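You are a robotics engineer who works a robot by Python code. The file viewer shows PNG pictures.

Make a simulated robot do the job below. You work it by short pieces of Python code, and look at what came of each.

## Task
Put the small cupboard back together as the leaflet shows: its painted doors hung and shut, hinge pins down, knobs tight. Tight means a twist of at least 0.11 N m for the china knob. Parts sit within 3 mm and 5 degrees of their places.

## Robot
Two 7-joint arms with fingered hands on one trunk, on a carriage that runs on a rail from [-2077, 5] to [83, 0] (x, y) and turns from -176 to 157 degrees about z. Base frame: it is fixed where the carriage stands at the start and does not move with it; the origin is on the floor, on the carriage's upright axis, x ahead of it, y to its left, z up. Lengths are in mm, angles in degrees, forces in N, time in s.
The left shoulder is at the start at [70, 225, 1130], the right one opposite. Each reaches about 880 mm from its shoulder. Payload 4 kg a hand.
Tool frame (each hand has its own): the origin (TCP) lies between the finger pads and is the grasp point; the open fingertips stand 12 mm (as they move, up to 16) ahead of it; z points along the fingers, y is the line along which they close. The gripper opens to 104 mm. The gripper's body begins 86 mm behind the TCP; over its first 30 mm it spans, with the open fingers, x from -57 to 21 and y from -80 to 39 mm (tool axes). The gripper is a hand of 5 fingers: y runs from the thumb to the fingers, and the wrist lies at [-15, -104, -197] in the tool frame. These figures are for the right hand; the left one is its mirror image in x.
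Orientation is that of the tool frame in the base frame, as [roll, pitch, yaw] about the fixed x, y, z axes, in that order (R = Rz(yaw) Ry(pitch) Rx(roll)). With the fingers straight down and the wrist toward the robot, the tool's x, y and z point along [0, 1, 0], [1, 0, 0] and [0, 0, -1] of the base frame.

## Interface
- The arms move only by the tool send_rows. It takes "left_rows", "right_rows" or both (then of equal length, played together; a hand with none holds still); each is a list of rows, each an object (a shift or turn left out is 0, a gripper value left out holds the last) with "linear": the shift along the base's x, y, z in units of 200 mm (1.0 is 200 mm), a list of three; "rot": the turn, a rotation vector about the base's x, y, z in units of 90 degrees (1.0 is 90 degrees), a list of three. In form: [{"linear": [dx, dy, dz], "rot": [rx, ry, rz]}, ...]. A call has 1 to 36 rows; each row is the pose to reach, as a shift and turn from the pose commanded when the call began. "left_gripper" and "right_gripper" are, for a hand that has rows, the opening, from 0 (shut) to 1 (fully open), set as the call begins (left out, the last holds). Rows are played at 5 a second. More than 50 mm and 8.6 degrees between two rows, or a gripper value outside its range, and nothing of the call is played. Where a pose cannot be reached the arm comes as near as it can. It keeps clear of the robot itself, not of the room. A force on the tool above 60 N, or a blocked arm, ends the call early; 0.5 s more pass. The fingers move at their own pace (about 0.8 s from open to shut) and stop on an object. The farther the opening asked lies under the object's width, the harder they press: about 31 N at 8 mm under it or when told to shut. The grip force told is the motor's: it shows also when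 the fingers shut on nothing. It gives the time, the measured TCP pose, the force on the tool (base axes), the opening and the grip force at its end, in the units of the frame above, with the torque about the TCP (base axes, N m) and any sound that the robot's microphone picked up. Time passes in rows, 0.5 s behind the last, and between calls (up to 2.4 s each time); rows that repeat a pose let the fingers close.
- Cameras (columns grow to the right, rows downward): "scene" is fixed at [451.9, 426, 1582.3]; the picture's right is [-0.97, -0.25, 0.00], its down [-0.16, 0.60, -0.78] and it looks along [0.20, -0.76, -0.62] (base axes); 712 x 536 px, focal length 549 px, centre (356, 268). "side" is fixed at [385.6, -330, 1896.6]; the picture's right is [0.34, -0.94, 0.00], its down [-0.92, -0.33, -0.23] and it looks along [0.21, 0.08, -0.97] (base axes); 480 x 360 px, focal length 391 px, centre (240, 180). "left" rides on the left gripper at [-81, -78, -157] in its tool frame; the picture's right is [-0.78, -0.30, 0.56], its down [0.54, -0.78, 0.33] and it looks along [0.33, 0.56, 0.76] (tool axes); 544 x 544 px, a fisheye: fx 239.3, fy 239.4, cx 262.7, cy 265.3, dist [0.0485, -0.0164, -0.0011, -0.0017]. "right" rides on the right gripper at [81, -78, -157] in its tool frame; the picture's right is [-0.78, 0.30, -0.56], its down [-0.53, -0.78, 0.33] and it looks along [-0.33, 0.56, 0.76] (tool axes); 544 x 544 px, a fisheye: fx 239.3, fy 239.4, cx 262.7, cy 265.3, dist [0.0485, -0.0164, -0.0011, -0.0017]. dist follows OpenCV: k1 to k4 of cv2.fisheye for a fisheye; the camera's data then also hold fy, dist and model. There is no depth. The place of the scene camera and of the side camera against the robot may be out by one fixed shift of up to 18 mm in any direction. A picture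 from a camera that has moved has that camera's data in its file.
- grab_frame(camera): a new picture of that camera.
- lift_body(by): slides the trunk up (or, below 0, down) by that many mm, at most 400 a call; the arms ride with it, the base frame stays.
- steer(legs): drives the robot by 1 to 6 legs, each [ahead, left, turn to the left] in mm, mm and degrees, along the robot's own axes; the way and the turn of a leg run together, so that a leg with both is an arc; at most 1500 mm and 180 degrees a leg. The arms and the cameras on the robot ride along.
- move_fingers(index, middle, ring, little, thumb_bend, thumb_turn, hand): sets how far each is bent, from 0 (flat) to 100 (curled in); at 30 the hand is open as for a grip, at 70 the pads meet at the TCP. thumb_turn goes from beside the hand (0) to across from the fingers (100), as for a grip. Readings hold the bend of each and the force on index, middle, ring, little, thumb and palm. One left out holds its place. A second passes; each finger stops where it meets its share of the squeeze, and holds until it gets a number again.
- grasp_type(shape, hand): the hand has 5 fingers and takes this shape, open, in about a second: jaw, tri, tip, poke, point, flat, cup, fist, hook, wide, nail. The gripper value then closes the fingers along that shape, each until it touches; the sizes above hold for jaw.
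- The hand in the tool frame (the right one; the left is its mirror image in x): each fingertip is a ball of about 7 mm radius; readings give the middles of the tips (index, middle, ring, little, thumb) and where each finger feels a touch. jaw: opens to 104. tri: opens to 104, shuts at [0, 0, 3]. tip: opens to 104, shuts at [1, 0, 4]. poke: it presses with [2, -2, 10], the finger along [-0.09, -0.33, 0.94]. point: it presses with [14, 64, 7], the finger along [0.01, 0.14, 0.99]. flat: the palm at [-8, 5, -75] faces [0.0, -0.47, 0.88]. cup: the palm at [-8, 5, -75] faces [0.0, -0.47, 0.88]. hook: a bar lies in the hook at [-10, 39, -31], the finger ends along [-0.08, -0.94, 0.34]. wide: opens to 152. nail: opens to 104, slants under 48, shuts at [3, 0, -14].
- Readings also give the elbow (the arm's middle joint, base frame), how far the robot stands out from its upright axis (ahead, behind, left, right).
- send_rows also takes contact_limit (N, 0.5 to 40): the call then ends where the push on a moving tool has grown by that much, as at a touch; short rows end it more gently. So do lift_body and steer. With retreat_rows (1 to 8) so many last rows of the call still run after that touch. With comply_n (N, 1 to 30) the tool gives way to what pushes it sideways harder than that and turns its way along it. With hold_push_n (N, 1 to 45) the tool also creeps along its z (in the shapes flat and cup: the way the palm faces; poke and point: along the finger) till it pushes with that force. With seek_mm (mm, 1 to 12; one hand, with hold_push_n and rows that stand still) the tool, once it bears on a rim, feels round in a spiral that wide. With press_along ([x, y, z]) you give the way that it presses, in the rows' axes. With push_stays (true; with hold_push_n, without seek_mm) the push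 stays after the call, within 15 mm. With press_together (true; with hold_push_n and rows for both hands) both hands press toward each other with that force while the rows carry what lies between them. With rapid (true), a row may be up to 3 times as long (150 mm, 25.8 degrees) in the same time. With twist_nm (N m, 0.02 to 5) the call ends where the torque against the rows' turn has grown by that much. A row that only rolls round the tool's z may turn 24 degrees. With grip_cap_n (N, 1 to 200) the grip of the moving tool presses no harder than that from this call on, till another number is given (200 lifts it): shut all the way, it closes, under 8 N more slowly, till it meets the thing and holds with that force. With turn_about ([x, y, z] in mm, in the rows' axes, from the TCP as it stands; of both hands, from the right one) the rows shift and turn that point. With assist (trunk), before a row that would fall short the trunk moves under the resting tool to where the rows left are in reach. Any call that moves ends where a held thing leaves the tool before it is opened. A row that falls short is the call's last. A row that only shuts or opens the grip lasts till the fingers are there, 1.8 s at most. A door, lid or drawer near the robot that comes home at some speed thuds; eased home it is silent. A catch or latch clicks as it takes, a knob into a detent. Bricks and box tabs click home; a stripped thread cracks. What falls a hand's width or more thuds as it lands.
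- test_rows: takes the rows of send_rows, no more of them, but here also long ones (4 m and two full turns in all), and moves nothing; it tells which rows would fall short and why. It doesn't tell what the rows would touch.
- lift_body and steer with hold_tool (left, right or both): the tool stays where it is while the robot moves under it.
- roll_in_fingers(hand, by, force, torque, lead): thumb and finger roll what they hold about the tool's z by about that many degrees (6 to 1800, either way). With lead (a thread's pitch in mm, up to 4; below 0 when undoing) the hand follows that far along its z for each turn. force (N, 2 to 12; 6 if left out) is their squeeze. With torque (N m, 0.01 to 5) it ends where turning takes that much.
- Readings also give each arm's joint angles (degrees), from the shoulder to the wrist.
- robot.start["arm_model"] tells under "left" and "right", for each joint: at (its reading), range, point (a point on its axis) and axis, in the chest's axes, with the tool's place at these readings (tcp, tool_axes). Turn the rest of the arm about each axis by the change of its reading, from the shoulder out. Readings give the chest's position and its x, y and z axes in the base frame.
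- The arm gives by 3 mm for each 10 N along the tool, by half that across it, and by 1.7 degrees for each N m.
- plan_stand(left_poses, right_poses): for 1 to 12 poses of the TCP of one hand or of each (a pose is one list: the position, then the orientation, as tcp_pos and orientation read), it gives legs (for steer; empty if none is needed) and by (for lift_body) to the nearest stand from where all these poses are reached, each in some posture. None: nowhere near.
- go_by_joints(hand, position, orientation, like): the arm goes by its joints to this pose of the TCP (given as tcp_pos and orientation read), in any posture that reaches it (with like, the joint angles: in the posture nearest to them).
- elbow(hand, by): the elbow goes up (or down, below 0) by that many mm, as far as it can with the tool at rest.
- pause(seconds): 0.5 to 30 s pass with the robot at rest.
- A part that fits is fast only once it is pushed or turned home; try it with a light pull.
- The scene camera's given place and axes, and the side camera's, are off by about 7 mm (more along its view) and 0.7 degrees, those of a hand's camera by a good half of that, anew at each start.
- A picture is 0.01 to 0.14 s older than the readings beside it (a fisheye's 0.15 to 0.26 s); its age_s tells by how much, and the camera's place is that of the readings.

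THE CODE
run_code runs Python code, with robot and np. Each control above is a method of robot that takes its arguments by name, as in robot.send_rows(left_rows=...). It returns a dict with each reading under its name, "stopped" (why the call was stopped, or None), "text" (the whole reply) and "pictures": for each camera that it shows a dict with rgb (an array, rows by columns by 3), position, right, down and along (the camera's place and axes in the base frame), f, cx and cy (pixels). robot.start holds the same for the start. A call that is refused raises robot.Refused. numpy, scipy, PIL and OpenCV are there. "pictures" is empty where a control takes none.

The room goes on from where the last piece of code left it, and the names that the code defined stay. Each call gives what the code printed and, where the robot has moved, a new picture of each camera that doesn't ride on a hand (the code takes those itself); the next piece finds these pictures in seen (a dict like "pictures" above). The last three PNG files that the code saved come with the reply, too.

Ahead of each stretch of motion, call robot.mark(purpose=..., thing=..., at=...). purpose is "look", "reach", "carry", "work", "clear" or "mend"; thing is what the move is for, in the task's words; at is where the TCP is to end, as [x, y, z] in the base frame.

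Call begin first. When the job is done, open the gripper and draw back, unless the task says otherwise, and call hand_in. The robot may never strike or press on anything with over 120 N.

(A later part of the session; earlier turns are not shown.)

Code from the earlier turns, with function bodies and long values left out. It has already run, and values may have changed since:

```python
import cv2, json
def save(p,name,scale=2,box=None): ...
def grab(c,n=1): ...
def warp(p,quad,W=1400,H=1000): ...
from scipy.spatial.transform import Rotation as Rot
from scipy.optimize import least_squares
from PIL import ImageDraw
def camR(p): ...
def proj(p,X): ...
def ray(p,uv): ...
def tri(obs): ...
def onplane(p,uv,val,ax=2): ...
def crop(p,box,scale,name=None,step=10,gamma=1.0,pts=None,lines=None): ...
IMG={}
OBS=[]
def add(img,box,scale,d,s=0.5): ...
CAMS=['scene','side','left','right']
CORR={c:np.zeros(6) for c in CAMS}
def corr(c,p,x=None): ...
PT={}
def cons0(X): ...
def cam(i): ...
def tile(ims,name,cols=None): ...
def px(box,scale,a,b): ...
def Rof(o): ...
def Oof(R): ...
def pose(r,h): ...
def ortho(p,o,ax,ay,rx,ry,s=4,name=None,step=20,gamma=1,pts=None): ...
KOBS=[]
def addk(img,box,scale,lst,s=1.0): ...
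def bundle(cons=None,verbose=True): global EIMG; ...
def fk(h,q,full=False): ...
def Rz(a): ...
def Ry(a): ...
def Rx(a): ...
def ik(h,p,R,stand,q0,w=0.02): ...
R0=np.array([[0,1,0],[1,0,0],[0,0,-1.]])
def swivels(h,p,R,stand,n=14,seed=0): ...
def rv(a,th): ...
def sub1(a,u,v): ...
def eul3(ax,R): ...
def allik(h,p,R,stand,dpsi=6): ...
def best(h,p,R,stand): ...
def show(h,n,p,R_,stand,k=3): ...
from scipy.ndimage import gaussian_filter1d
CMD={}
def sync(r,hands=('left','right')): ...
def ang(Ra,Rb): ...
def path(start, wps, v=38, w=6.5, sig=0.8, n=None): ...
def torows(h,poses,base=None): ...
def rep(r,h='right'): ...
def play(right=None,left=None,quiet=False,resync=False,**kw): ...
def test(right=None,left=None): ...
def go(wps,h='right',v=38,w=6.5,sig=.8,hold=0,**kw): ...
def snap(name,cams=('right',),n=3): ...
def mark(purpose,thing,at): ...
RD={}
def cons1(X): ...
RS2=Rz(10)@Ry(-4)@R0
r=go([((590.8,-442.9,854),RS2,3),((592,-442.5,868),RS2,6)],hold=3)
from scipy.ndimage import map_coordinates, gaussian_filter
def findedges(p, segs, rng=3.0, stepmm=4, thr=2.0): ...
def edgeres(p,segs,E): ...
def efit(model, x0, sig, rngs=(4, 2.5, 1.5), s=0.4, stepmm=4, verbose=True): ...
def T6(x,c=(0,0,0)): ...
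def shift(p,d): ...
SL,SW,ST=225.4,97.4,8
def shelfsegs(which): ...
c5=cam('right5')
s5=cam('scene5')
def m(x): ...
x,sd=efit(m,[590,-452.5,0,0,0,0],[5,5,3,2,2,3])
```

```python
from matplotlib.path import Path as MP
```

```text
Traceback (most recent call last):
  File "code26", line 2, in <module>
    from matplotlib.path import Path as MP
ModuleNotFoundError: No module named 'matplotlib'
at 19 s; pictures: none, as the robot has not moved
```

```python
FS={c:0. for c in CAMS}
def corrf(c,p,x,fs):
    q=corr(c,p,x); q['f']=p['f']*(1+fs/100)
    if 'fy' in p: q['fy']=p['fy']*(1+fs/100)
    return q
def cam(i):
    c,p=IMG[i]; return corrf(c,p,CORR[c]+EIMG.get(i,0),FS[c])
def polymask(poly,shape):
    m=np.zeros(shape[:2],np.uint8)
    for q in poly: cv2.fillPoly(m,[np.int32(q)],1)
    return m
HP=np.array([(535,470),(600,430),(705,430),(885,590),(1088,600),(1088,1088),(745,1088),(745,795),(690,700),(605,750),(530,810),(435,800),(440,740),(525,685),(555,615),(630,565),(555,545)])/2
def handmask(c):
    m=polymask([HP if c=='right' else HP*[-1,1]+[526,0]],(544,544)); yy,xx=np.mgrid[:544,:544]; m[np.hypot(xx-262.7,yy-265.3)>268]=1; return m
BE=[(a,b) for a in range(8) for b in range(a+1,8) if bin(a^b).count('1')==1]
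BC=np.array([[(k>>0)&1,(k>>1)&1,(k>>2)&1] for k in range(8)],float)
def box(o,R,lo,hi,use=True): return (np.array(o,float),R,np.array(lo,float),np.array(hi,float),use)
def boxsegs(B):
    out=[]
    for o,R,lo,hi,use in B:
        C=(lo+BC*(hi-lo))@R.T+o; out.append(C[np.array(BE)])
    return np.concatenate(out)
def blocked(c,X,B,eps=.4):
    bl=np.zeros(len(X),bool)
    for o,R,lo,hi,use in B:
        a=(c-o)@R; d=(X-o)@R-a; d[abs(d)<1e-9]=1e-9
        t1=(lo+eps-a)/d; t2=(hi-eps-a)/d; tn=np.minimum(t1,t2).max(1); tf=np.maximum(t1,t2).min(1)
        bl|=(tn<tf)&(tn<1)&(tf>0)
    return bl
def boxedges(p,B,mask=None,rng=2.,steppx=5,sep=3.5,thr=2.5):
    Sg=boxsegs(B); H,W=p['rgb'].shape[:2]; J=[];T=[]
    for j,(A,Bb) in enumerate(Sg):
        n=int(np.linalg.norm(Bb-A)/1.0)+1; J+=[j]*n; T+=list((np.arange(n)+.5)/n)
    J=np.array(J);T=np.array(T); X=Sg[J,0]*(1-T[:,None])+Sg[J,1]*T[:,None]
    ok=~blocked(p['position'],X,B)&((X-p['position'])@p['along']>20); J,T,X=J[ok],T[ok],X[ok]; U=proj(p,X)
    ok=(U[:,0]>5)&(U[:,0]<W-6)&(U[:,1]>5)&(U[:,1]<H-6); J,T,X,U=J[ok],T[ok],X[ok],U[ok]
    if not len(J): return []
    from scipy.spatial import cKDTree
    tr=cKDTree(U); im=[gaussian_filter(p['rgb'][...,k].astype(float),.6) for k in range(3)]; o=np.arange(-rng-1,rng+1.01,.1); out=[]; last=None
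    for i in range(len(J)):
        if not B[J[i]//12][4]: continue
        if last is not None and J[last]==J[i] and np.linalg.norm(U[i]-U[last])<steppx: continue
        if mask is not None and mask[int(U[i,1]),int(U[i,0])]: continue
        nb=np.array(tr.query_ball_point(U[i],sep)); nb=nb[J[nb]!=J[i]]; D=Sg[J[i],1]-Sg[J[i],0]; D/=np.linalg.norm(D)
        if len(nb):
            dd=X[nb]-X[i]; 
            if (np.linalg.norm(dd-np.outer(dd@D,D),axis=1)>.3).any() or (J[nb]<J[i]).any(): continue
        last=i; d=proj(p,X[i]+D*.2)[0]-U[i]; d/=np.linalg.norm(d); nn=np.array([-d[1],d[0]]); pr=0
        for s in (-1.5,0,1.5):
            Q=U[i]+s*d+o[:,None]*nn; pr=pr+np.array([map_coordinates(c,[Q[:,1],Q[:,0]],order=1) for c in im])/3
        g=np.linalg.norm(gaussian_filter1d(pr,5,axis=1,order=1),axis=0)[10:-10]*10; k=g.argmax()
        if 0<k<len(g)-1 and g[k]>thr: out.append((J[i],T[i],U[i]+o[10+k]*nn,nn))
    return out
def packE(E): return (np.array([e[0] for e in E],int),np.array([e[1] for e in E])[:,None],np.array([e[2] for e in E]).reshape(-1,2),np.array([e[3] for e in E]).reshape(-1,2))
def eres(p,Sg,E):
    j,t,u,n=E
    return ((proj(p,Sg[j,0]*(1-t)+Sg[j,1]*t)-u)*n).sum(1) if len(j) else np.zeros(0)
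G=dict(yc=-445.5,psi=0,xt0=804.3,xt1=912.3,wt=249.7,zt=1075.5,zu=1060.5,xs0=807,wi=217.5,wo=243,zb=851,xp0=774,wp=256,xb=905,ztab=831.8,
 kx0=546.5,kx1=699,ky0=-296,ky1=-269,kz=866,kpsi=0,DH=200.9,DW=108,DT=12,zd=856.5,ldx=638,ldy=20.3,ldp=0,rdx=637.8,rdy=-124.5,rdp=0,SL=225.4,SW=97.4,ST=8,zs=856.8,
 sx0=576.4,sy0=-452.7,sp0=-.15,sx3=575,sy3=-452.7,sp3=-.15,sx5=586,sy5=-452.3,sp5=-1.6)
I3=np.eye(3)
def cupboxes(g):
    R=Rz(g['psi']);o=np.array([800,g['yc'],0]);b=lambda x0,x1,y0,y1,z0,z1,u=True:box(o,R,(x0-800,y0,z0),(x1-800,y1,z1),u)
    return [b(g['xt0'],g['xt1'],-g['wt']/2,g['wt']/2,g['zu'],g['zt']),b(g['xs0'],g['xt1']-1,g['wi']/2,g['wo']/2,g['zb'],g['zu']),b(g['xs0'],g['xt1']-1,-g['wo']/2,-g['wi']/2,g['zb'],g['zu']),
      b(g['xp0'],g['xt1'],-g['wp']/2,g['wp']/2,g['ztab'],g['zb']),b(g['xb'],g['xt1']-1,-g['wi']/2,g['wi']/2,g['zb'],g['zu']),
      b(g['xp0']-11,g['xt1']+11,-g['wp']/2-11,g['wp']/2+11,g['ztab'],g['ztab']+9.5,False)]+[b(776,806,s*114.9-5.5,s*114.9+5.5,z-39,z+4,False) for s in(1,-1) for z in(906,1033.6)]+[box((826,-302,832),Ry(30),(0,0,0),(3,420,305),False)]
def blockbox(g): return [box((620,-282,0),Rz(g['kpsi']),(g['kx0']-620,g['ky0']+282,g['ztab']),(g['kx1']-620,g['ky1']+282,g['kz']))]
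def flatdoor(g,k): return [box((g[k+'x'],g[k+'y'],g['zd']),Rz(g[k+'p']),(-g['DH']/2,-g['DW']/2,-g['DT']),(g['DH']/2,g['DW']/2,0))]
def shelfbox(g,o,R): return [box(o,R,(-g['SW']/2,-g['SL']/2,-g['ST']),(g['SW']/2,g['SL']/2,0))]
def world(g,s): return cupboxes(g)+blockbox(g)+flatdoor(g,'ld')+flatdoor(g,'rd')+shelfbox(g,(g['sx'+s],g['sy'+s],g['zs']),Rz(g['sp'+s]))
MASK={'scene2':polymask([[(360,225),(470,150),(712,240),(712,536),(600,536),(450,280),(425,280),(410,245),(375,262)]],(536,712)),'side0':polymask([[(305,210),(365,210),(365,360),(225,360),(225,280),(300,280)]],(360,480))}
SETS={'scene2':'0','side0':'0','left0':'0','right0':'0','right1':'0','right2':'0','right3':'3','right5':'5'}
def gfit(SETS,keys,rngs=(3,2,1.5)):
    ims=list(SETS); him=[i for i in ims if IMG[i][0] in('left','right')]; n0=28+6*len(him)
    g0=np.array([G[k] for k in keys],float)
    x=np.concatenate([CORR[c] for c in CAMS]+[[FS[c] for c in CAMS]]+[EIMG.get(i,np.zeros(6)) for i in him]+[g0])
    def un(x):
        g=dict(G); g.update(zip(keys,x[n0:])); C={c:x[6*k:6*k+6] for k,c in enumerate(CAMS)}; E={i:x[28+6*k:34+6*k] for k,i in enumerate(him)}
        return g,C,E,{i:corrf(IMG[i][0],IMG[i][1],C[IMG[i][0]]+E.get(i,0),x[24+CAMS.index(IMG[i][0])]) for i in IMG if i in SETS or any(o[0]==i for o in KOBS)}
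    for rg in rngs:
        g,C,E,cs=un(x); Es={i:packE(boxedges(cs[i],world(g,SETS[i]),MASK.get(i,handmask(IMG[i][0]) if i in him else None),rg)) for i in ims}
        def f(x):
            g,C,E,cs=un(x); Sg={s:boxsegs(world(g,s)) for s in set(SETS.values())}
            r=[eres(cs[i],Sg[SETS[i]],Es[i])/.6 for i in ims]
            r+=[(proj(cs[o[0]],o[1])[0]-o[2])/o[3] for o in KOBS]
            r+=[C[c]/(np.array([12,12,14,.6,.6,.6]) if c in('scene','side') else np.array([2.5,2.5,4,.35,.35,.35])) for c in CAMS]+[x[24:28]/.4]+[E[i]/np.array([.7,.7,.7,.1,.1,.1]) for i in him]+[(x[n0:]-g0)/4]
            return np.concatenate(r)
        so=least_squares(f,x,loss='soft_l1',f_scale=1.,x_scale='jac',max_nfev=10); x=so.x
    g,C,E,cs=un(x); G.update(g); CORR.update(C); EIMG.update(E); FS.update(dict(zip(CAMS,x[24:28])))
    for c in CAMS: print(c,CORR[c],'f%%=%.2f'%FS[c])
    for i in ims: r=eres(cs[i],boxsegs(world(g,SETS[i])),Es[i]); print(i,len(r),'mad %.2f'%np.median(abs(r)),E.get(i,''))
    print({k:round(float(G[k]),2) for k in keys}); return Es
import time; t0=time.time()
Es=gfit(SETS,[k for k in G if k!='ztab']); print(time.time()-t0)
```

```text
scene [ -0.13 -11.37   9.95  -0.64  -0.42   0.7 ] f%=-0.05
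side [ 8.51 -7.13 -6.43  0.47 -0.02  0.29] f%=0.11
left [-1.02  2.17 -6.56  0.32  0.04  0.22] f%=0.25
right [-1.07  1.97 -6.17  0.05  0.12 -0.06] f%=0.13
scene2 311 mad 0.12 
side0 109 mad 0.14 
left0 169 mad 0.14 [-0.07  0.13 -0.11  0.02  0.    0.02]
right0 167 mad 0.13 [ 0.62 -0.75  0.16 -0.04 -0.07  0.04]
right1 128 mad 0.11 [ 0.32  0.65  0.04  0.14 -0.07 -0.03]
right2 286 mad 0.15 [-0.35 -0.77 -1.68  0.01  0.02 -0.04]
right3 375 mad 0.15 [-0.06  0.36  0.26 -0.01  0.02 -0.01]
right5 410 mad 0.15 [-0.6   0.41  0.11 -0.04  0.13  0.04]
{'yc': -445.25, 'psi': -0.2, 'xt0': 804.39, 'xt1': 913.45, 'wt': 250.42, 'zt': 1073.06, 'zu': 1057.9, 'xs0': 802.27, 'wi': 216.05, 'wo': 242.99, 'zb': 851.11, 'xp0': 768.58, 'wp': 255.26, 'xb': 906.01, 'kx0': 546.46, 'kx1': 698.82, 'ky0': -295.73, 'ky1': -267.8, 'kz': 865.19, 'kpsi': 0.01, 'DH': 200.85, 'DW': 108.29, 'DT': 12.32, 'zd': 855.78, 'ldx': 638.13, 'ldy': 20.61, 'ldp': -0.08, 'rdx': 637.88, 'rdy': -124.03, 'rdp': -0.03, 'SL': 228.78, 'SW': 97.6, 'ST': 8.0, 'zs': 853.89, 'sx0': 577.15, 'sy0': -452.87, 'sp0': -0.07, 'sx3': 575.01, 'sy3': -453.03, 'sp3': 0.15, 'sx5': 585.85, 'sy5': -452.74, 'sp5': -1.43}
26.121915817260742
at 19 s; pictures: none, as the robot has not moved
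```

```python
def overlay(p,B,box_,scale,gamma=.7,extra=None,step=0):
    im=crop(p,box_,scale,step=step,gamma=gamma); d=ImageDraw.Draw(im); Sg=boxsegs(B)
    X=np.concatenate([np.linspace(a,b,int(np.linalg.norm(b-a)/1.5)+2) for j,(a,b) in enumerate(Sg) if B[j//12][4]])
    X=X[~blocked(p['position'],X,B)]
    for u,v in proj(p,X):
        a,b=(u-box_[0]+.5)*scale-.5,(v-box_[1]+.5)*scale-.5; d.point([a,b],fill=(0,255,0))
    if extra is not None:
        for u,v in proj(p,extra):
            a,b=(u-box_[0]+.5)*scale-.5,(v-box_[1]+.5)*scale-.5; d.point([a,b],fill=(255,0,0))
    return im
overlay(cam('scene2'),world(G,'0'),(200,140,450,340),5).save('a.png')
overlay(cam('right2'),world(G,'0'),(90,25,435,335),3.6).save('b.png')
```

```text
at 19 s; pictures: a.png, b.png
```

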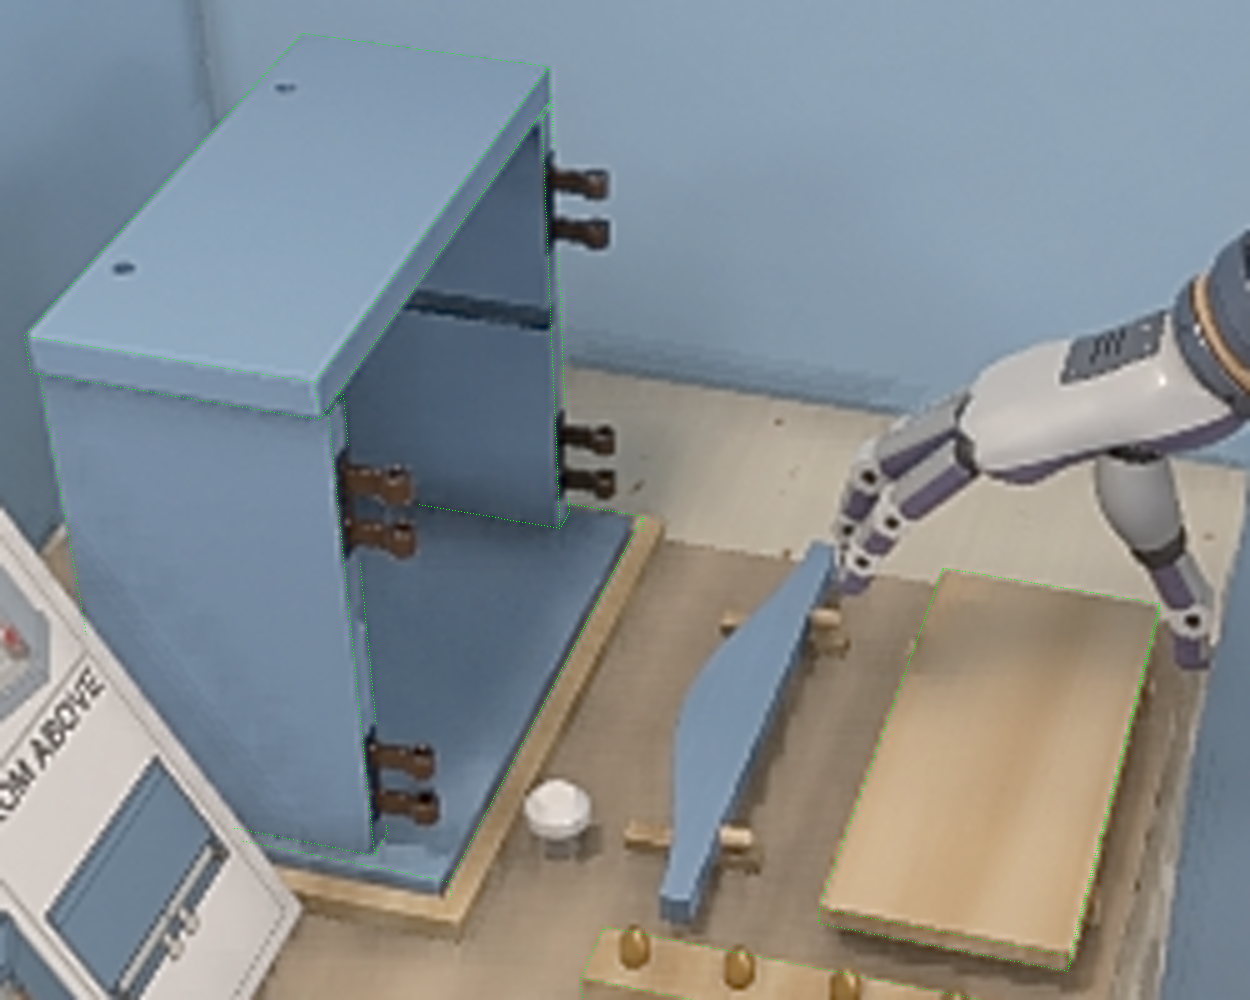

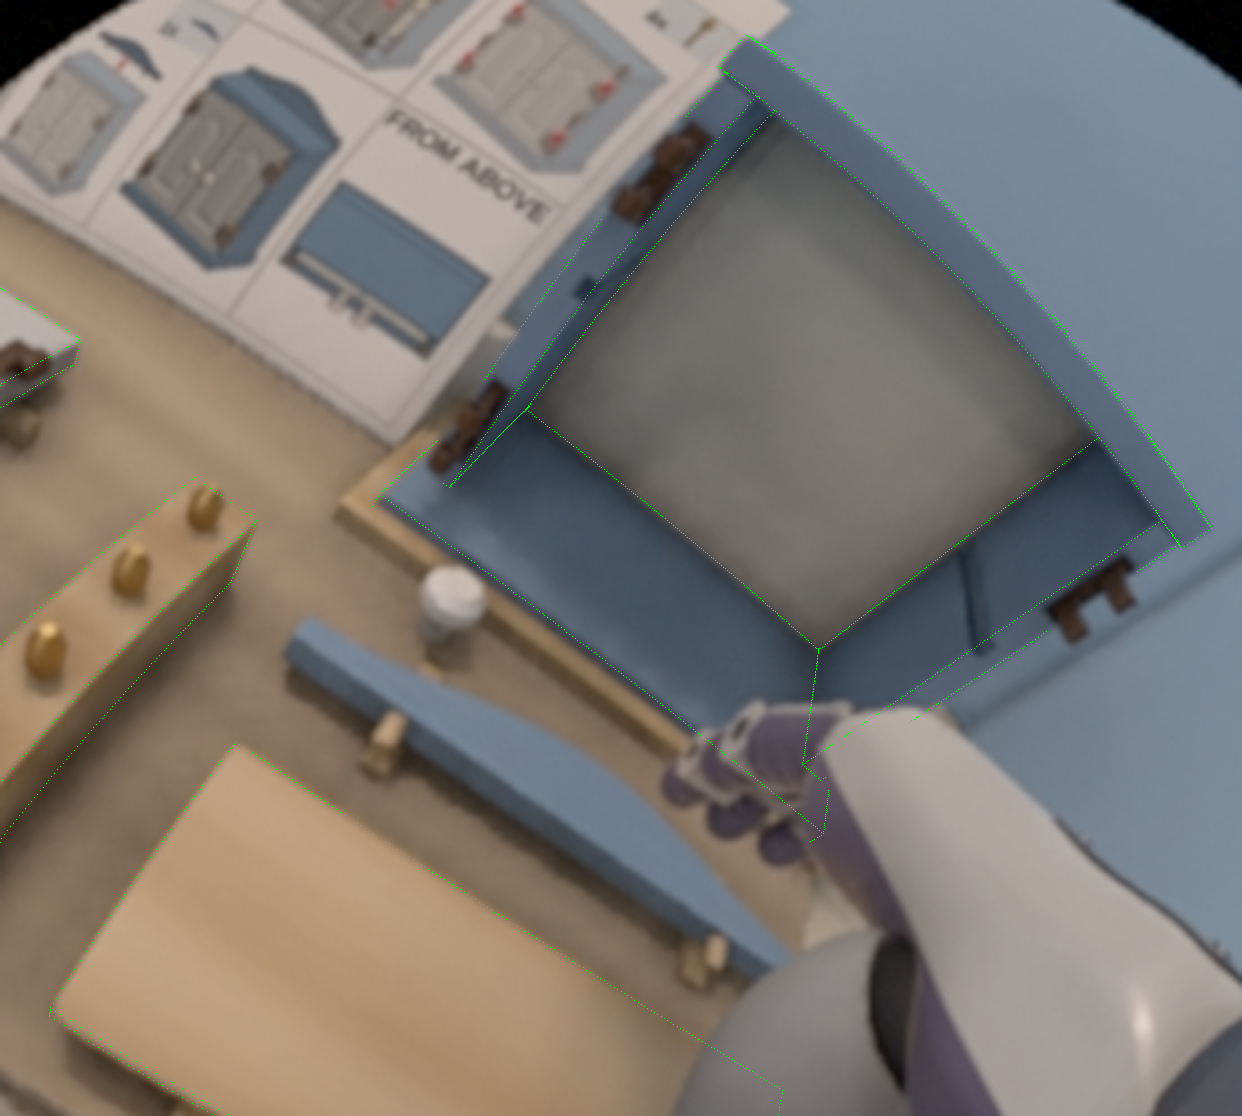

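```python
R2=cam('right2')
tile([ortho(R2,(803.5,0,0),(0,-1,0),(0,0,-1),(315,355),(-980,-940),12,gamma=.6,step=5),ortho(R2,(803.5,0,0),(0,-1,0),(0,0,-1),(535,575),(-980,-940),12,gamma=.6,step=5),
      ortho(cam('scene2'),(0,G['yc']-108,0),(-1,0,0),(0,0,-1),(-835,-795),(-980,-940),12,gamma=.6,step=5)],'a.png')
def retri():
    from collections import Counter
    cnt=Counter(o[1] for o in OBS)
    for k in cnt:
        if cnt[k]>1: PT[k]=tri([(cam(o[0] if o[0]!='scene0' else 'scene2'),o[2]) for o in OBS if o[1]==k])[0]
retri()
for k in ['LU1','LU2','LL1','LL2','RU1','RL1','hL','hR','p1','p2','p3','p4','kA','kB','Cbl','Cbr','LDs','RDs','Sfl','Sfr','Snl','Snr']: print(k,PT[k].round(1),end='; ')
```

```text
LU1 [ 782.2 -329.9 1032.9]; LU2 [ 781.4 -329.8 1010. ]; LL1 [ 781.8 -329.8  904.9]; LL2 [ 781.8 -330.4  880.5]; RU1 [ 781.1 -559.2 1032.4]; RL1 [ 782.3 -559.2  904.8]; hL [ 899.6 -369.9 1074.9]; hR [ 899.6 -519.9 1074.4]; p1 [ 683.5 -282.1  871.5]; p2 [ 643.  -282.2  871.8]; p3 [ 603.  -281.8  871.7]; p4 [ 562.9 -281.8  872.1]; kA [ 616.8 -221.8  853.2]; kB [ 741.2 -367.9  853.4]; Cbl [ 675.7 -330.5  854. ]; Cbr [ 676.2 -574.4  850.9]; LDs [633.2 -14.4 865.3]; RDs [633.  -89.2 864.6]; Sfl [ 625.3 -339.4  855. ]; Sfr [ 625.1 -565.3  854.3]; Snl [ 528.5 -339.1  858.4]; Snr [ 527.8 -565.8  853.4];
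at 19 s; pictures: a.png
```

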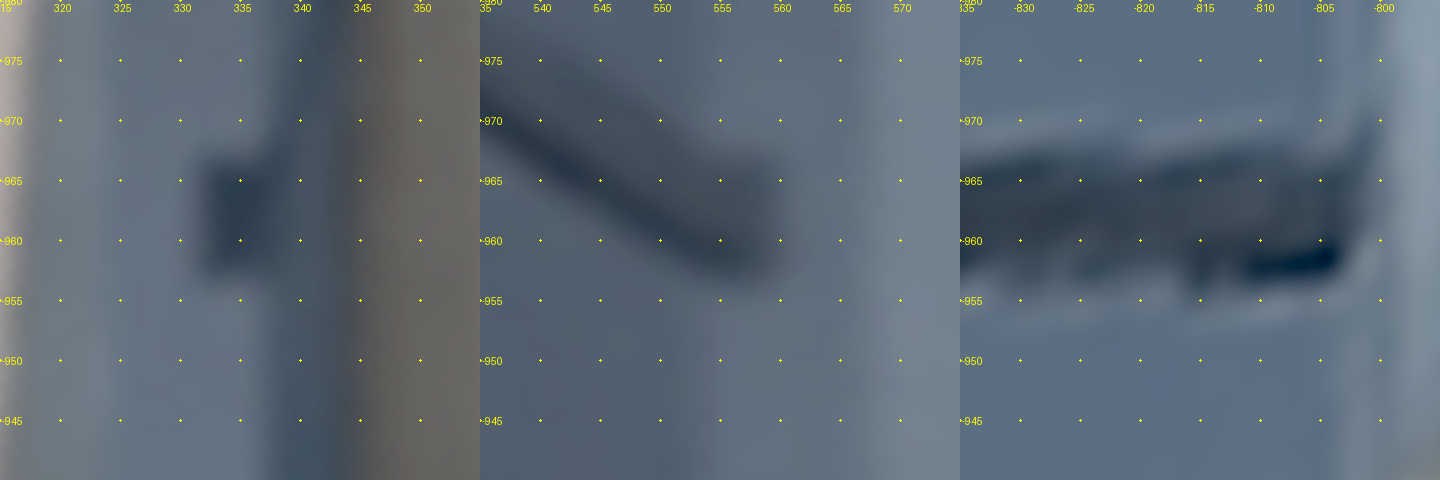

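```python
RS3=Rz(1.2)@RS2
r=go([((610,-441,925),RS3,22),((690,-435.6,960),RS3,28),((735,-435.6,960),RS3,22),((753,-435.6,960),RS3,10)],hold=2)
snap('7',('right','scene','side')); RD['7']=r
print('tcp from cam',IMG['right7'][1]['position']-RS3@[81,-78,-157])
G['SL']=227;G['ST']=8.5
B=cupboxes(G)+shelfbox(G,CMD['right'][0]+[-4.7,-9.9,5.8],Rz(-.2))
tile([overlay(cam('right7'),B,(90,100,330,400),3),overlay(cam('scene7'),B,(245,150,385,300),6)],'a.png')
```

```text
t=21.5 right stopped: None tcp [ 754.4 -434.5  959.3] cmd [ 753.  -435.6  960. ] rot err [ 0.2 -0.2 -0.1] F [0.1, 0.3, -1.2] M [0.0, 0.02, -0.01] w 113.5 gf 12.8
   q [29.6, 60.8, 4.3, 84.3, 61.3, -79.5, -6.3] elbow [357.2, -475.2, 995.8] ff [0.0, 6.6, 6.3, 0.1, 12.9, 0.0] tips [[5.8, 67.2, -1.5], [-11.2, 47.6, 3.3], [-27.9, 44.0, 1.1], [-43.6, 64.9, -25.1], [4.5, -61.2, -0.2]]
    right_touch: [-, [-10.0, 42.6, 1.9], [-27.0, 39.4, 1.0], -, [2.5, -56.1, -10.3]] | right joints allow a turn about the tool's z of: [90.0, -80.0]
tcp from cam [ 752.2  -434.22  958.62]
at 22 s; pictures: scene, side, a.png
```

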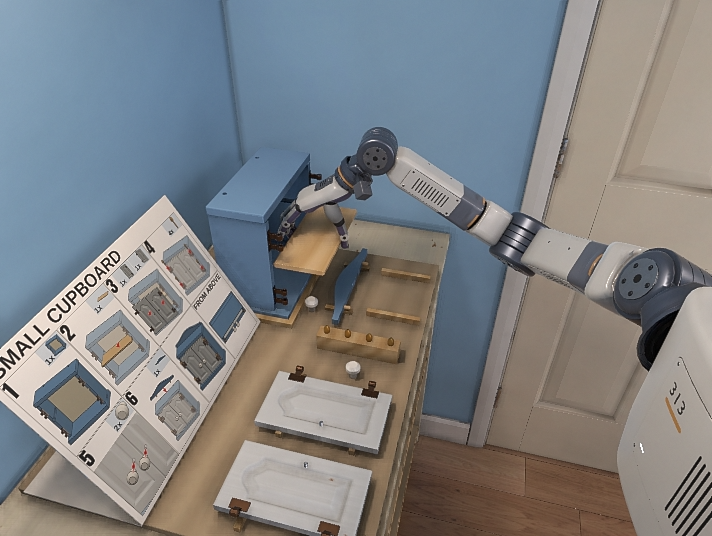

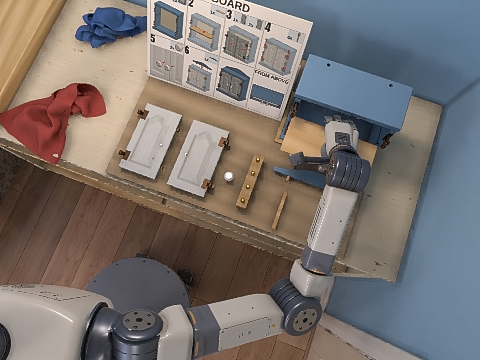

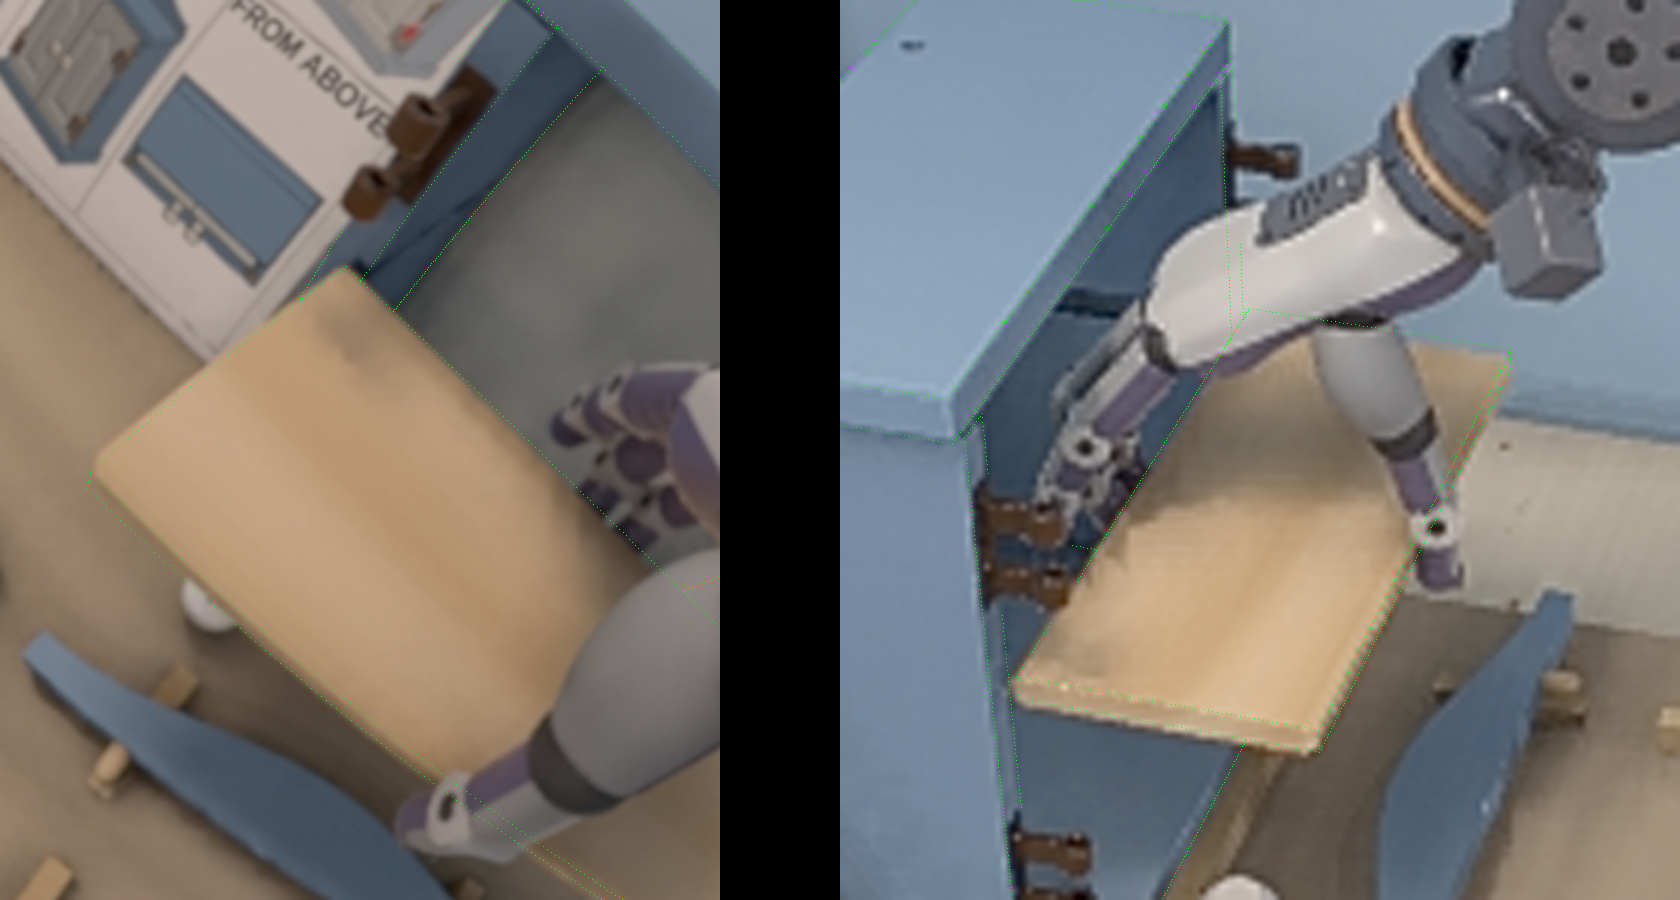

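```python
def handspheres(r,h='right',pr=None):
    p,R=pr or pose(r,h); mx=np.array([1 if h=='right' else -1,1,1]); tips=np.array(r[h+'_fingertips'])*mx; S=[]
    def cap(a,b,ra,rb,n=6):
        for t in np.linspace(0,1,n): S.append((np.array(a,float)*(1-t)+np.array(b,float)*t,ra*(1-t)+rb*t))
    for k,m in enumerate([(12,29,-76),(-10,30,-80),(-29,27,-78),(-46,22,-74)]):
        m=np.array(m,float); cap((-15+.4*(m[0]+15),-35,-112),m,20,12); t=tips[k]; d=np.linalg.norm(t-m); Lf=[84,97,90,70][k]
        u=(t-m)/d; nrm=np.array([0,u[2],-u[1]]); pip=m+u*d*.52+nrm*np.sqrt(max(Lf**2-d**2,0))/2
        cap(m,pip,10,9); cap(pip,t,9,7.5)
    tb=np.array([0,-25,-88.]); cap(tb,tb+(tips[4]-tb)*.5,17,12); cap(tb+(tips[4]-tb)*.5,tips[4],11,8)
    cap((-15,-52,-128),(-15,-104,-197),36,52,4); cap((85,-85,-167),(20,-85,-170),24,12,5)
    C=np.array([s[0] for s in S])*mx@R.T+p; rad=[s[1] for s in S]
    w=p+R@(np.array([-15,-104,-197])*mx); e=np.array(r[h+'_elbow'])
    C=np.vstack([C,np.linspace(w,e,10)]); return C,np.array(rad+[52]*10)
def spheremask(p,C,rad,skipnear=0):
    m=np.zeros(p['rgb'].shape[:2],np.uint8); d=np.linalg.norm(C-p['position'],axis=1); U=proj(p,C)
    for u,dd,r_,c in zip(U,d,rad,C):
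        if dd>r_+skipnear and (c-p['position'])@p['along']>0 and np.abs(u).max()<3000: cv2.circle(m,(int(u[0]),int(u[1])),int(p['f']*np.arcsin(r_/dd)+2.5),1,-1)
    return m
def partfit(tag,cams,static,part,x0,sig,rngs=(4,2.5,1.5),h='right',es=(.7,.7,.7,.1,.1,.1)):
    # part(x)->boxes ; the hand camera's pose is refined too
    r=RD[tag]; C,rad=handspheres(r,h); ims=[c+tag for c in cams]; hc=h+tag; n=len(x0); x0=np.r_[x0,np.zeros(6)]; sig=np.r_[sig,es]; x=x0.copy()
    def cs(x): return {i:(corrf(h,IMG[i][1],CORR[h]+x[n:],FS[h]) if i==hc else cam(i)) for i in ims}
    M={}
    for i,p in cs(x).items():
        M[i]=spheremask(p,C[:-19],rad[:-19]) if i==hc else spheremask(p,C,rad)
        if i==hc:
            M[i]|=polymask([(np.array([(700,430),(885,590),(1088,600),(1088,1088),(745,1088),(745,795),(690,700),(640,560),(630,450)])/2)*([1,1] if h=='right' else [-1,1])+([0,0] if h=='right' else [526,0])],(544,544)); yy,xx=np.mgrid[:544,:544]; M[i][np.hypot(xx-262.7,yy-265.3)>266]=1
    for rg in rngs:
        B=part(x[:n])+static; Es={i:packE(boxedges(p,B,M[i],rg,steppx=4 if i==hc else 2.5)) for i,p in cs(x).items()}
        def f(x):
            Sg=boxsegs(part(x[:n])+static); return np.concatenate([eres(p,Sg,Es[i])/.5 for i,p in cs(x).items()]+[(x-x0)/sig])
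        so=least_squares(f,x,loss='cauchy',f_scale=1.,x_scale=sig,max_nfev=20); x=so.x
    Sg=boxsegs(part(x[:n])+static); nb=12*len(part(x[:n]))
    for i,p in cs(x).items():
        e=eres(p,Sg,Es[i]); k=Es[i][0]<nb; print(' ',i,'part',k.sum(),'mad %.2f'%(np.median(abs(e[k])) if k.any() else 0),'static',(~k).sum(),'mad %.2f'%(np.median(abs(e[~k])) if (~k).any() else 0))
    if hc in ims: EIMG[hc]=x[n:].copy()
    sd=np.sqrt(np.diag(np.linalg.inv(so.jac.T@so.jac))); print('  x',x[:n],'sd',sd[:n],'cam',x[n:]); return x[:n]
def RV(v): return Rot.from_rotvec(np.radians(v)).as_matrix()
STAT=lambda:cupboxes(G)+blockbox(G)
def sp(x):
    g=dict(G); g['SL'],g['ST']=x[6],x[7]; return shelfbox(g,x[:3],RV(x[3:6]))
xs=partfit('7',('right','scene','side'),STAT()+flatdoor(G,'rd'),sp,list(CMD['right'][0]+[-4.7,-9.9,5.8])+[0,0,-.2,227,8.5],[3,3,3,2,2,2,1.5,1])
Rsh=RV(xs[3:6]); 
for s in (1,-1): print('far corner mid-thickness',xs[:3]+Rsh@[G['SW']/2,s*xs[6]/2,-xs[7]/2])
B=sp(xs)+STAT()
gm=np.array([[803.5,y,z] for y in(-331.3,-560) for z in np.linspace(956.5,967,12)]+[[803.5,y,z] for z in(956.5,967) for y in list(np.linspace(-331.3,-337,8))+list(np.linspace(-554,-560,8))])
tile([overlay(cam('right7'),B,(180,165,235,215),12,extra=gm),overlay(cam('scene7'),B,(262,245,302,285),15,extra=gm)],'a.png')
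```

```text
right7 part 121 mad 0.10 static 307 mad 0.19
  scene7 part 13 mad 0.28 static 394 mad 0.10
  side7 part 18 mad 0.26 static 114 mad 0.10
  x [ 747.99 -443.77  965.01    0.43    0.58   -0.83  226.76    6.1 ] sd [0.36 0.45 0.52 0.37 0.41 0.17 0.86 0.3 ] cam [ 1.12 -0.92  0.73  0.04  0.27  0.11]
far corner mid-thickness [ 798.4  -331.09  962.32]
far corner mid-thickness [ 795.1  -557.82  960.62]
at 22 s; pictures: a.png
```

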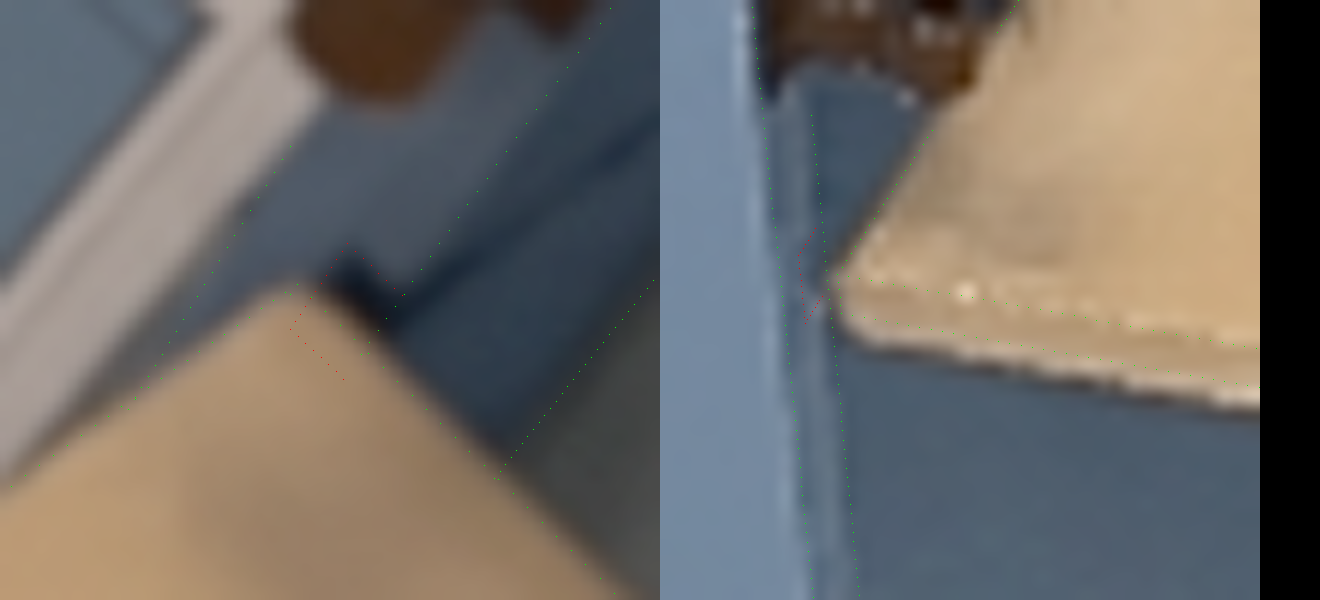

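```python
def about(pr,Rd,c,d=(0,0,0)):
    c=np.array(c,float); return (c+Rd@(pr[0]-c)+np.array(d,float),Rd@pr[1])
mark('work','shelf',[780,-437,958])
a=about(CMD['right'],Rz(.6)@Rx(-.25),xs[:3]+[45,0,0],(3,-1.2,.7))
ps=[a,(a[0]+[2,0,0],a[1])]+[(a[0]+[2+2.5*k,0,0],a[1]) for k in range(1,6)]
r=play(ps,contact_limit=3)
snap('8',('right','scene')); RD['8']=r
tile([crop(cam('right8'),(150,120,280,250),5,step=0,gamma=.7),crop(cam('scene8'),(245,160,365,290),5,step=0,gamma=.7)],'a.png')
```

```text
t=23.4 right stopped: None tcp [ 771.4 -436.9  960.3] cmd [ 770.4 -437.2  960.7] rot err [ 0.4 -0.1 -0.2] F [0.3, 0.6, -0.9] M [0.04, 0.03, -0.01] w 113.8 gf 13.1
   q [35.6, 59.4, 0.4, 79.4, 60.4, -79.5, -9.0] elbow [375.9, -463.9, 999.1] ff [0.0, 6.8, 6.6, 0.0, 13.1, 0.0] tips [[5.8, 67.2, -1.5], [-11.2, 47.6, 3.3], [-27.9, 43.0, 0.6], [-43.6, 64.9, -25.1], [4.5, -61.2, -0.2]]
    right_touch: [-, [-10.0, 42.4, 2.1], [-26.9, 38.7, 0.6], -, [4.5, -54.8, -10.5]] | right joints allow a turn about the tool's z of: [90.0, -70.0]
at 23 s; pictures: scene, side, a.png
```

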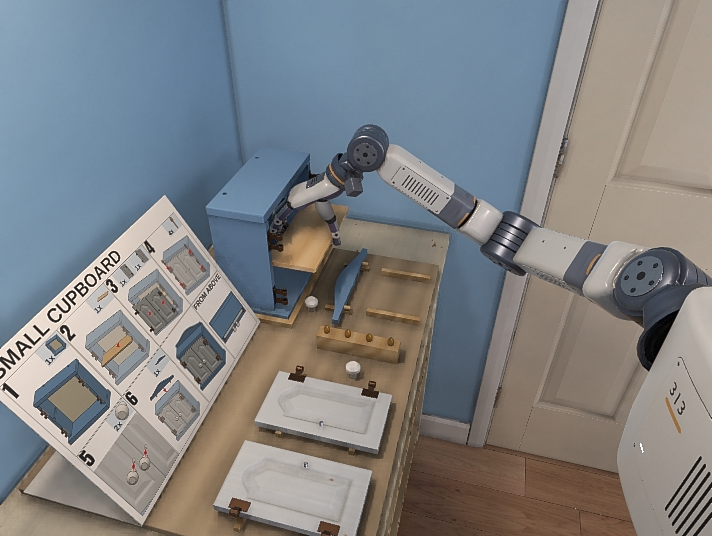

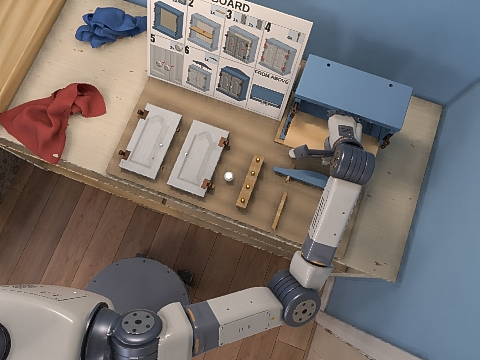

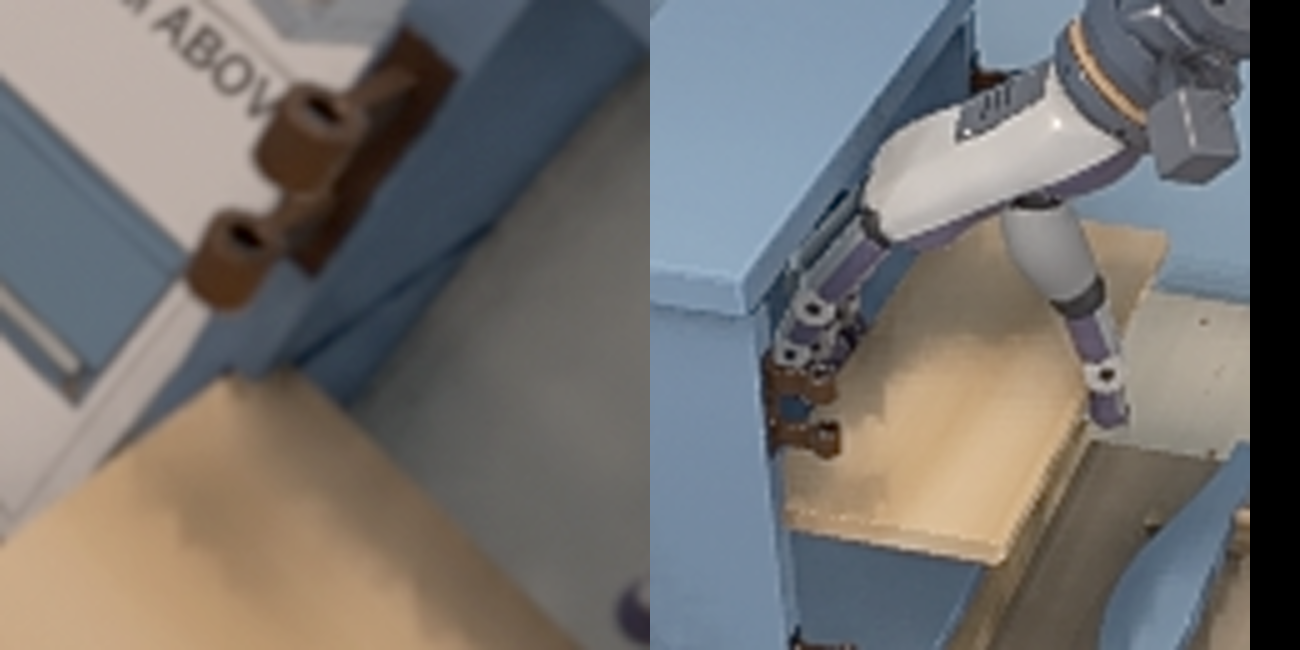

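```python
c0=CMD['right']
ps=[about(c0,Ry(-3*k/5),(803.5,-445,958),(10*k/5,0,0)) for k in range(1,6)]
r=play(ps+[ps[-1]]*2,contact_limit=3)
snap('9',('right','scene','side')); RD['9']=r
xs=partfit('9',('right','scene','side'),STAT()+flatdoor(G,'rd'),sp,[775.5,-445,964,0.2,-2.4,-.2,226.8,6.5],[3,2,3,1,2,1,.1,.1])
tile([crop(cam('right9'),(150,120,280,250),5,step=0,gamma=.7),crop(cam('scene9'),(245,160,365,290),5,step=0,gamma=.7)],'a.png')
```

```text
t=25.0 right stopped: None tcp [ 780.1 -438.2  959.7] cmd [ 780.3 -437.2  958.9] rot err [ 0.3  0.  -0.1] F [-1.0, 0.4, -0.9] M [0.01, -0.01, 0.0] w 113.8 gf 13.2
   q [34.4, 58.6, 1.3, 79.5, 59.7, -76.2, -9.8] elbow [372.5, -466.3, 995.4] ff [0.0, 6.5, 6.5, 0.0, 13.5, 0.1] tips [[5.8, 67.2, -1.5], [-11.2, 47.6, 3.3], [-27.9, 43.0, 0.6], [-43.6, 64.9, -25.1], [4.5, -61.2, -0.2]]
    right_touch: [-, [-10.0, 43.7, 1.8], [-26.6, 38.5, 1.0], -, [4.0, -55.2, -9.6]] | right joints allow a turn about the tool's z of: [100.0, -70.0]
  right9 part 68 mad 0.13 static 262 mad 0.12
  scene9 part 8 mad 0.12 static 367 mad 0.10
  side9 part 17 mad 0.41 static 110 mad 0.10
  x [ 774.69 -445.59  964.32   -0.11   -2.42   -0.39  226.81    6.5 ] sd [0.33 0.26 0.29 0.3  0.33 0.22 0.1  0.1 ] cam [ 0.67 -0.14  0.81  0.16  0.2   0.07]
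at 25 s; pictures: scene, side, a.png
```

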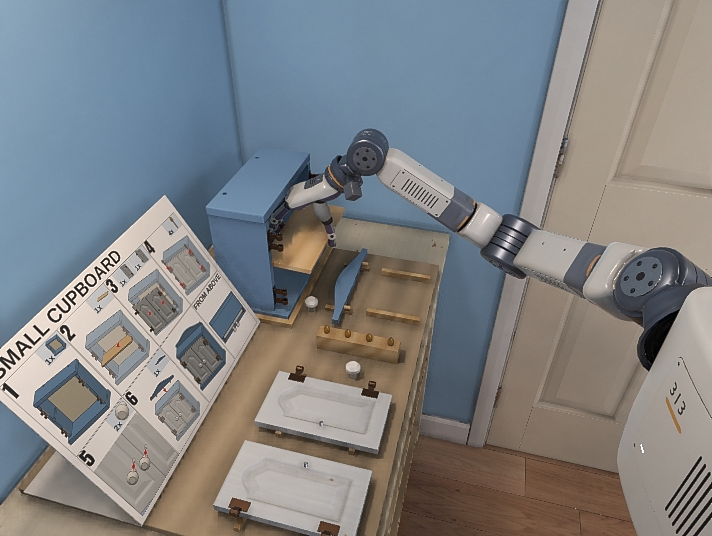

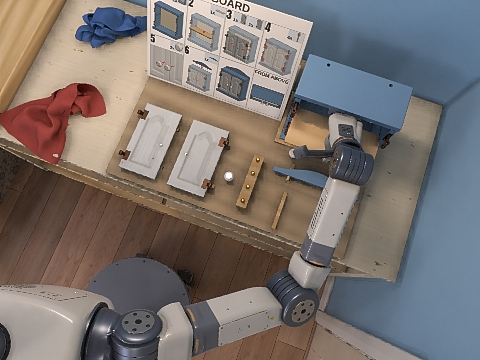

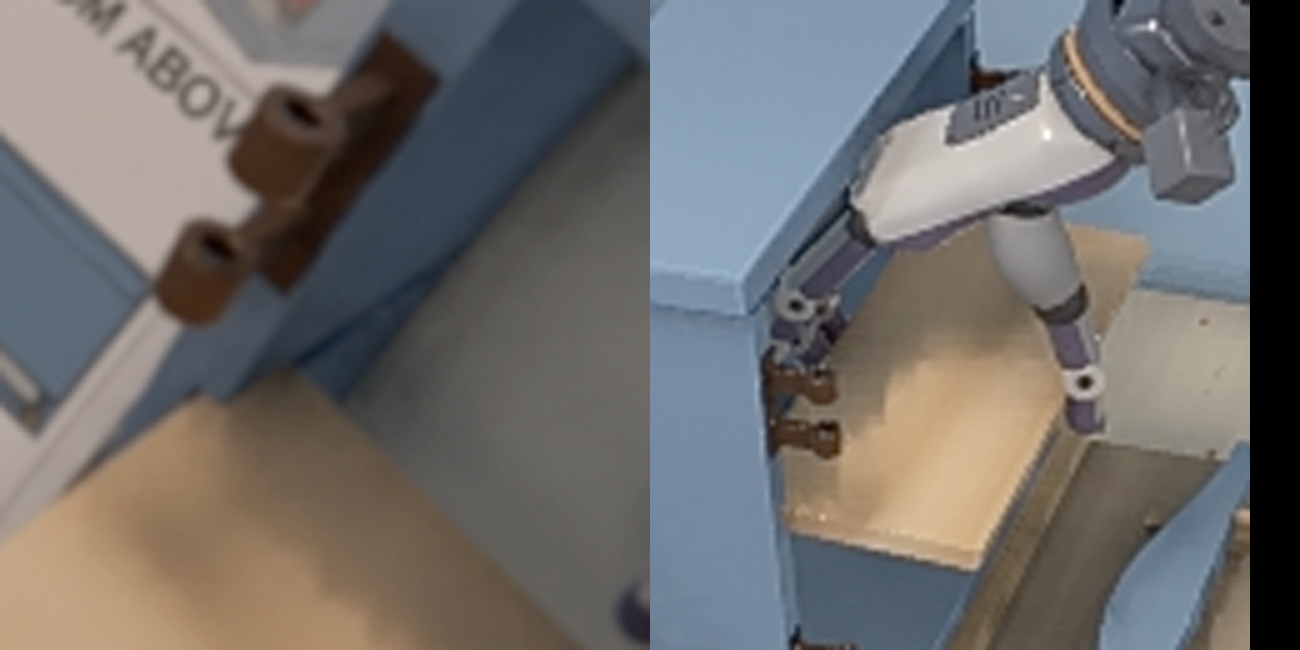

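```python
c0=CMD['right']
ps=[about(c0,Ry(-1.6*k/4),(803.5,-445,957),(6*k/4,0,-.5*k/4)) for k in range(1,5)]
r=play(ps+[ps[-1]]*3,contact_limit=2.5)
```

```text
t=26.3 right stopped: stopped in row 4 (right hand): the force on the tool changed by as much as was asked; the commanded pose now lies on the row's line, as far along as the tool got tcp [ 781.9 -436.8  959.2] cmd [ 781.9 -436.8  959.2] rot err [0. 0. 0.] F [0.2, -0.4, -0.1] M [0.0, 0.03, 0.03] w 114.1 gf 13.4
   q [34.3, 58.5, 1.3, 79.5, 59.4, -75.5, -10.1] elbow [375.1, -463.4, 996.3] ff [0.0, 6.5, 6.5, 0.0, 13.6, 0.0] tips [[5.8, 67.2, -1.5], [-11.3, 46.6, 3.0], [-27.9, 43.0, 0.6], [-43.6, 64.9, -25.1], [5.3, -62.0, 0.2]]
    right_touch: [-, [-9.8, 42.1, 2.7], [-27.1, 39.4, 0.6], -, [4.1, -54.2, -11.2]] | right joints allow a turn about the tool's z of: [100.0, -70.0] | stopped in row 4 (right hand): the force on the tool changed by as much as was asked; the commanded pose now lies on the row's line, as far along as the tool got
at 26 s; pictures: scene, side
```

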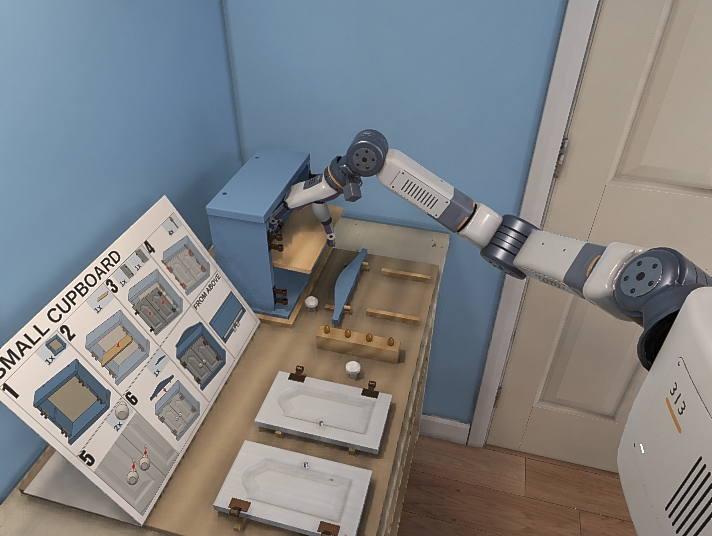

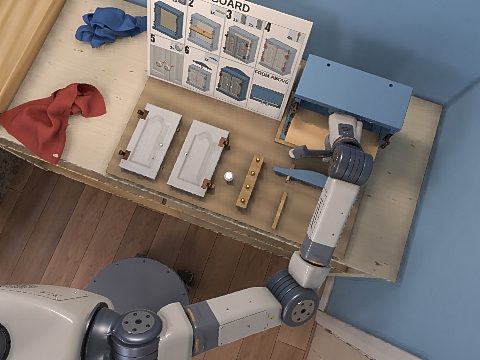

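```python
r=robot.move_fingers(index=12,middle=12,ring=12,little=12,hand='right'); rep(r); print(r['right_bend'])
snap('10',('right','scene','side')); RD['10']=r
xs=partfit('10',('right','scene','side'),STAT()+flatdoor(G,'rd'),sp,[780,-445.5,964,0,-3,-.2,226.8,6.5],[4,2,3,1,2,1,.1,.1],rngs=(6,4,2,1.5))
tile([crop(cam('right10'),(90,120,340,400),2.4,step=0,gamma=.7),crop(cam('scene10'),(245,160,365,290),5,step=0,gamma=.7)],'a.png')
```

```text
t=27.5 right stopped: None tcp [ 781.7 -436.5  959. ] cmd [ 781.9 -436.8  959.2] rot err [ 0.2 -0.6 -0.1] F [-1.3, 0.6, 1.7] M [0.0, 0.03, -0.03] w 132.5 gf 1.4
   q [33.7, 58.5, 1.7, 79.8, 59.5, -75.0, -10.0] elbow [371.7, -462.4, 994.8] ff [0.0, 0.0, 0.0, 0.0, 1.9, 0.0] tips [[9.1, 82.7, -10.6], [-10.8, 78.1, -1.7], [-30.1, 75.5, -6.6], [-49.3, 69.1, -27.6], [6.0, -63.9, -1.1]]
    right_touch: [-, -, -, -, [2.9, -55.3, -13.1]]
[12.0, 19.0, 19.0, 13.0, 6.0, 100.0]
  right10 part 131 mad 0.09 static 292 mad 0.16
  scene10 part 12 mad 0.14 static 364 mad 0.10
  side10 part 17 mad 0.26 static 110 mad 0.10
  x [ 777.07 -445.76  964.15   -0.04   -2.61   -0.09  226.81    7.48] sd [0.23 0.23 0.27 0.25 0.25 0.14 0.1  0.27] cam [-0.22 -1.1   2.34 -0.    0.24  0.13]
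at 27 s; pictures: scene, side, a.png
```

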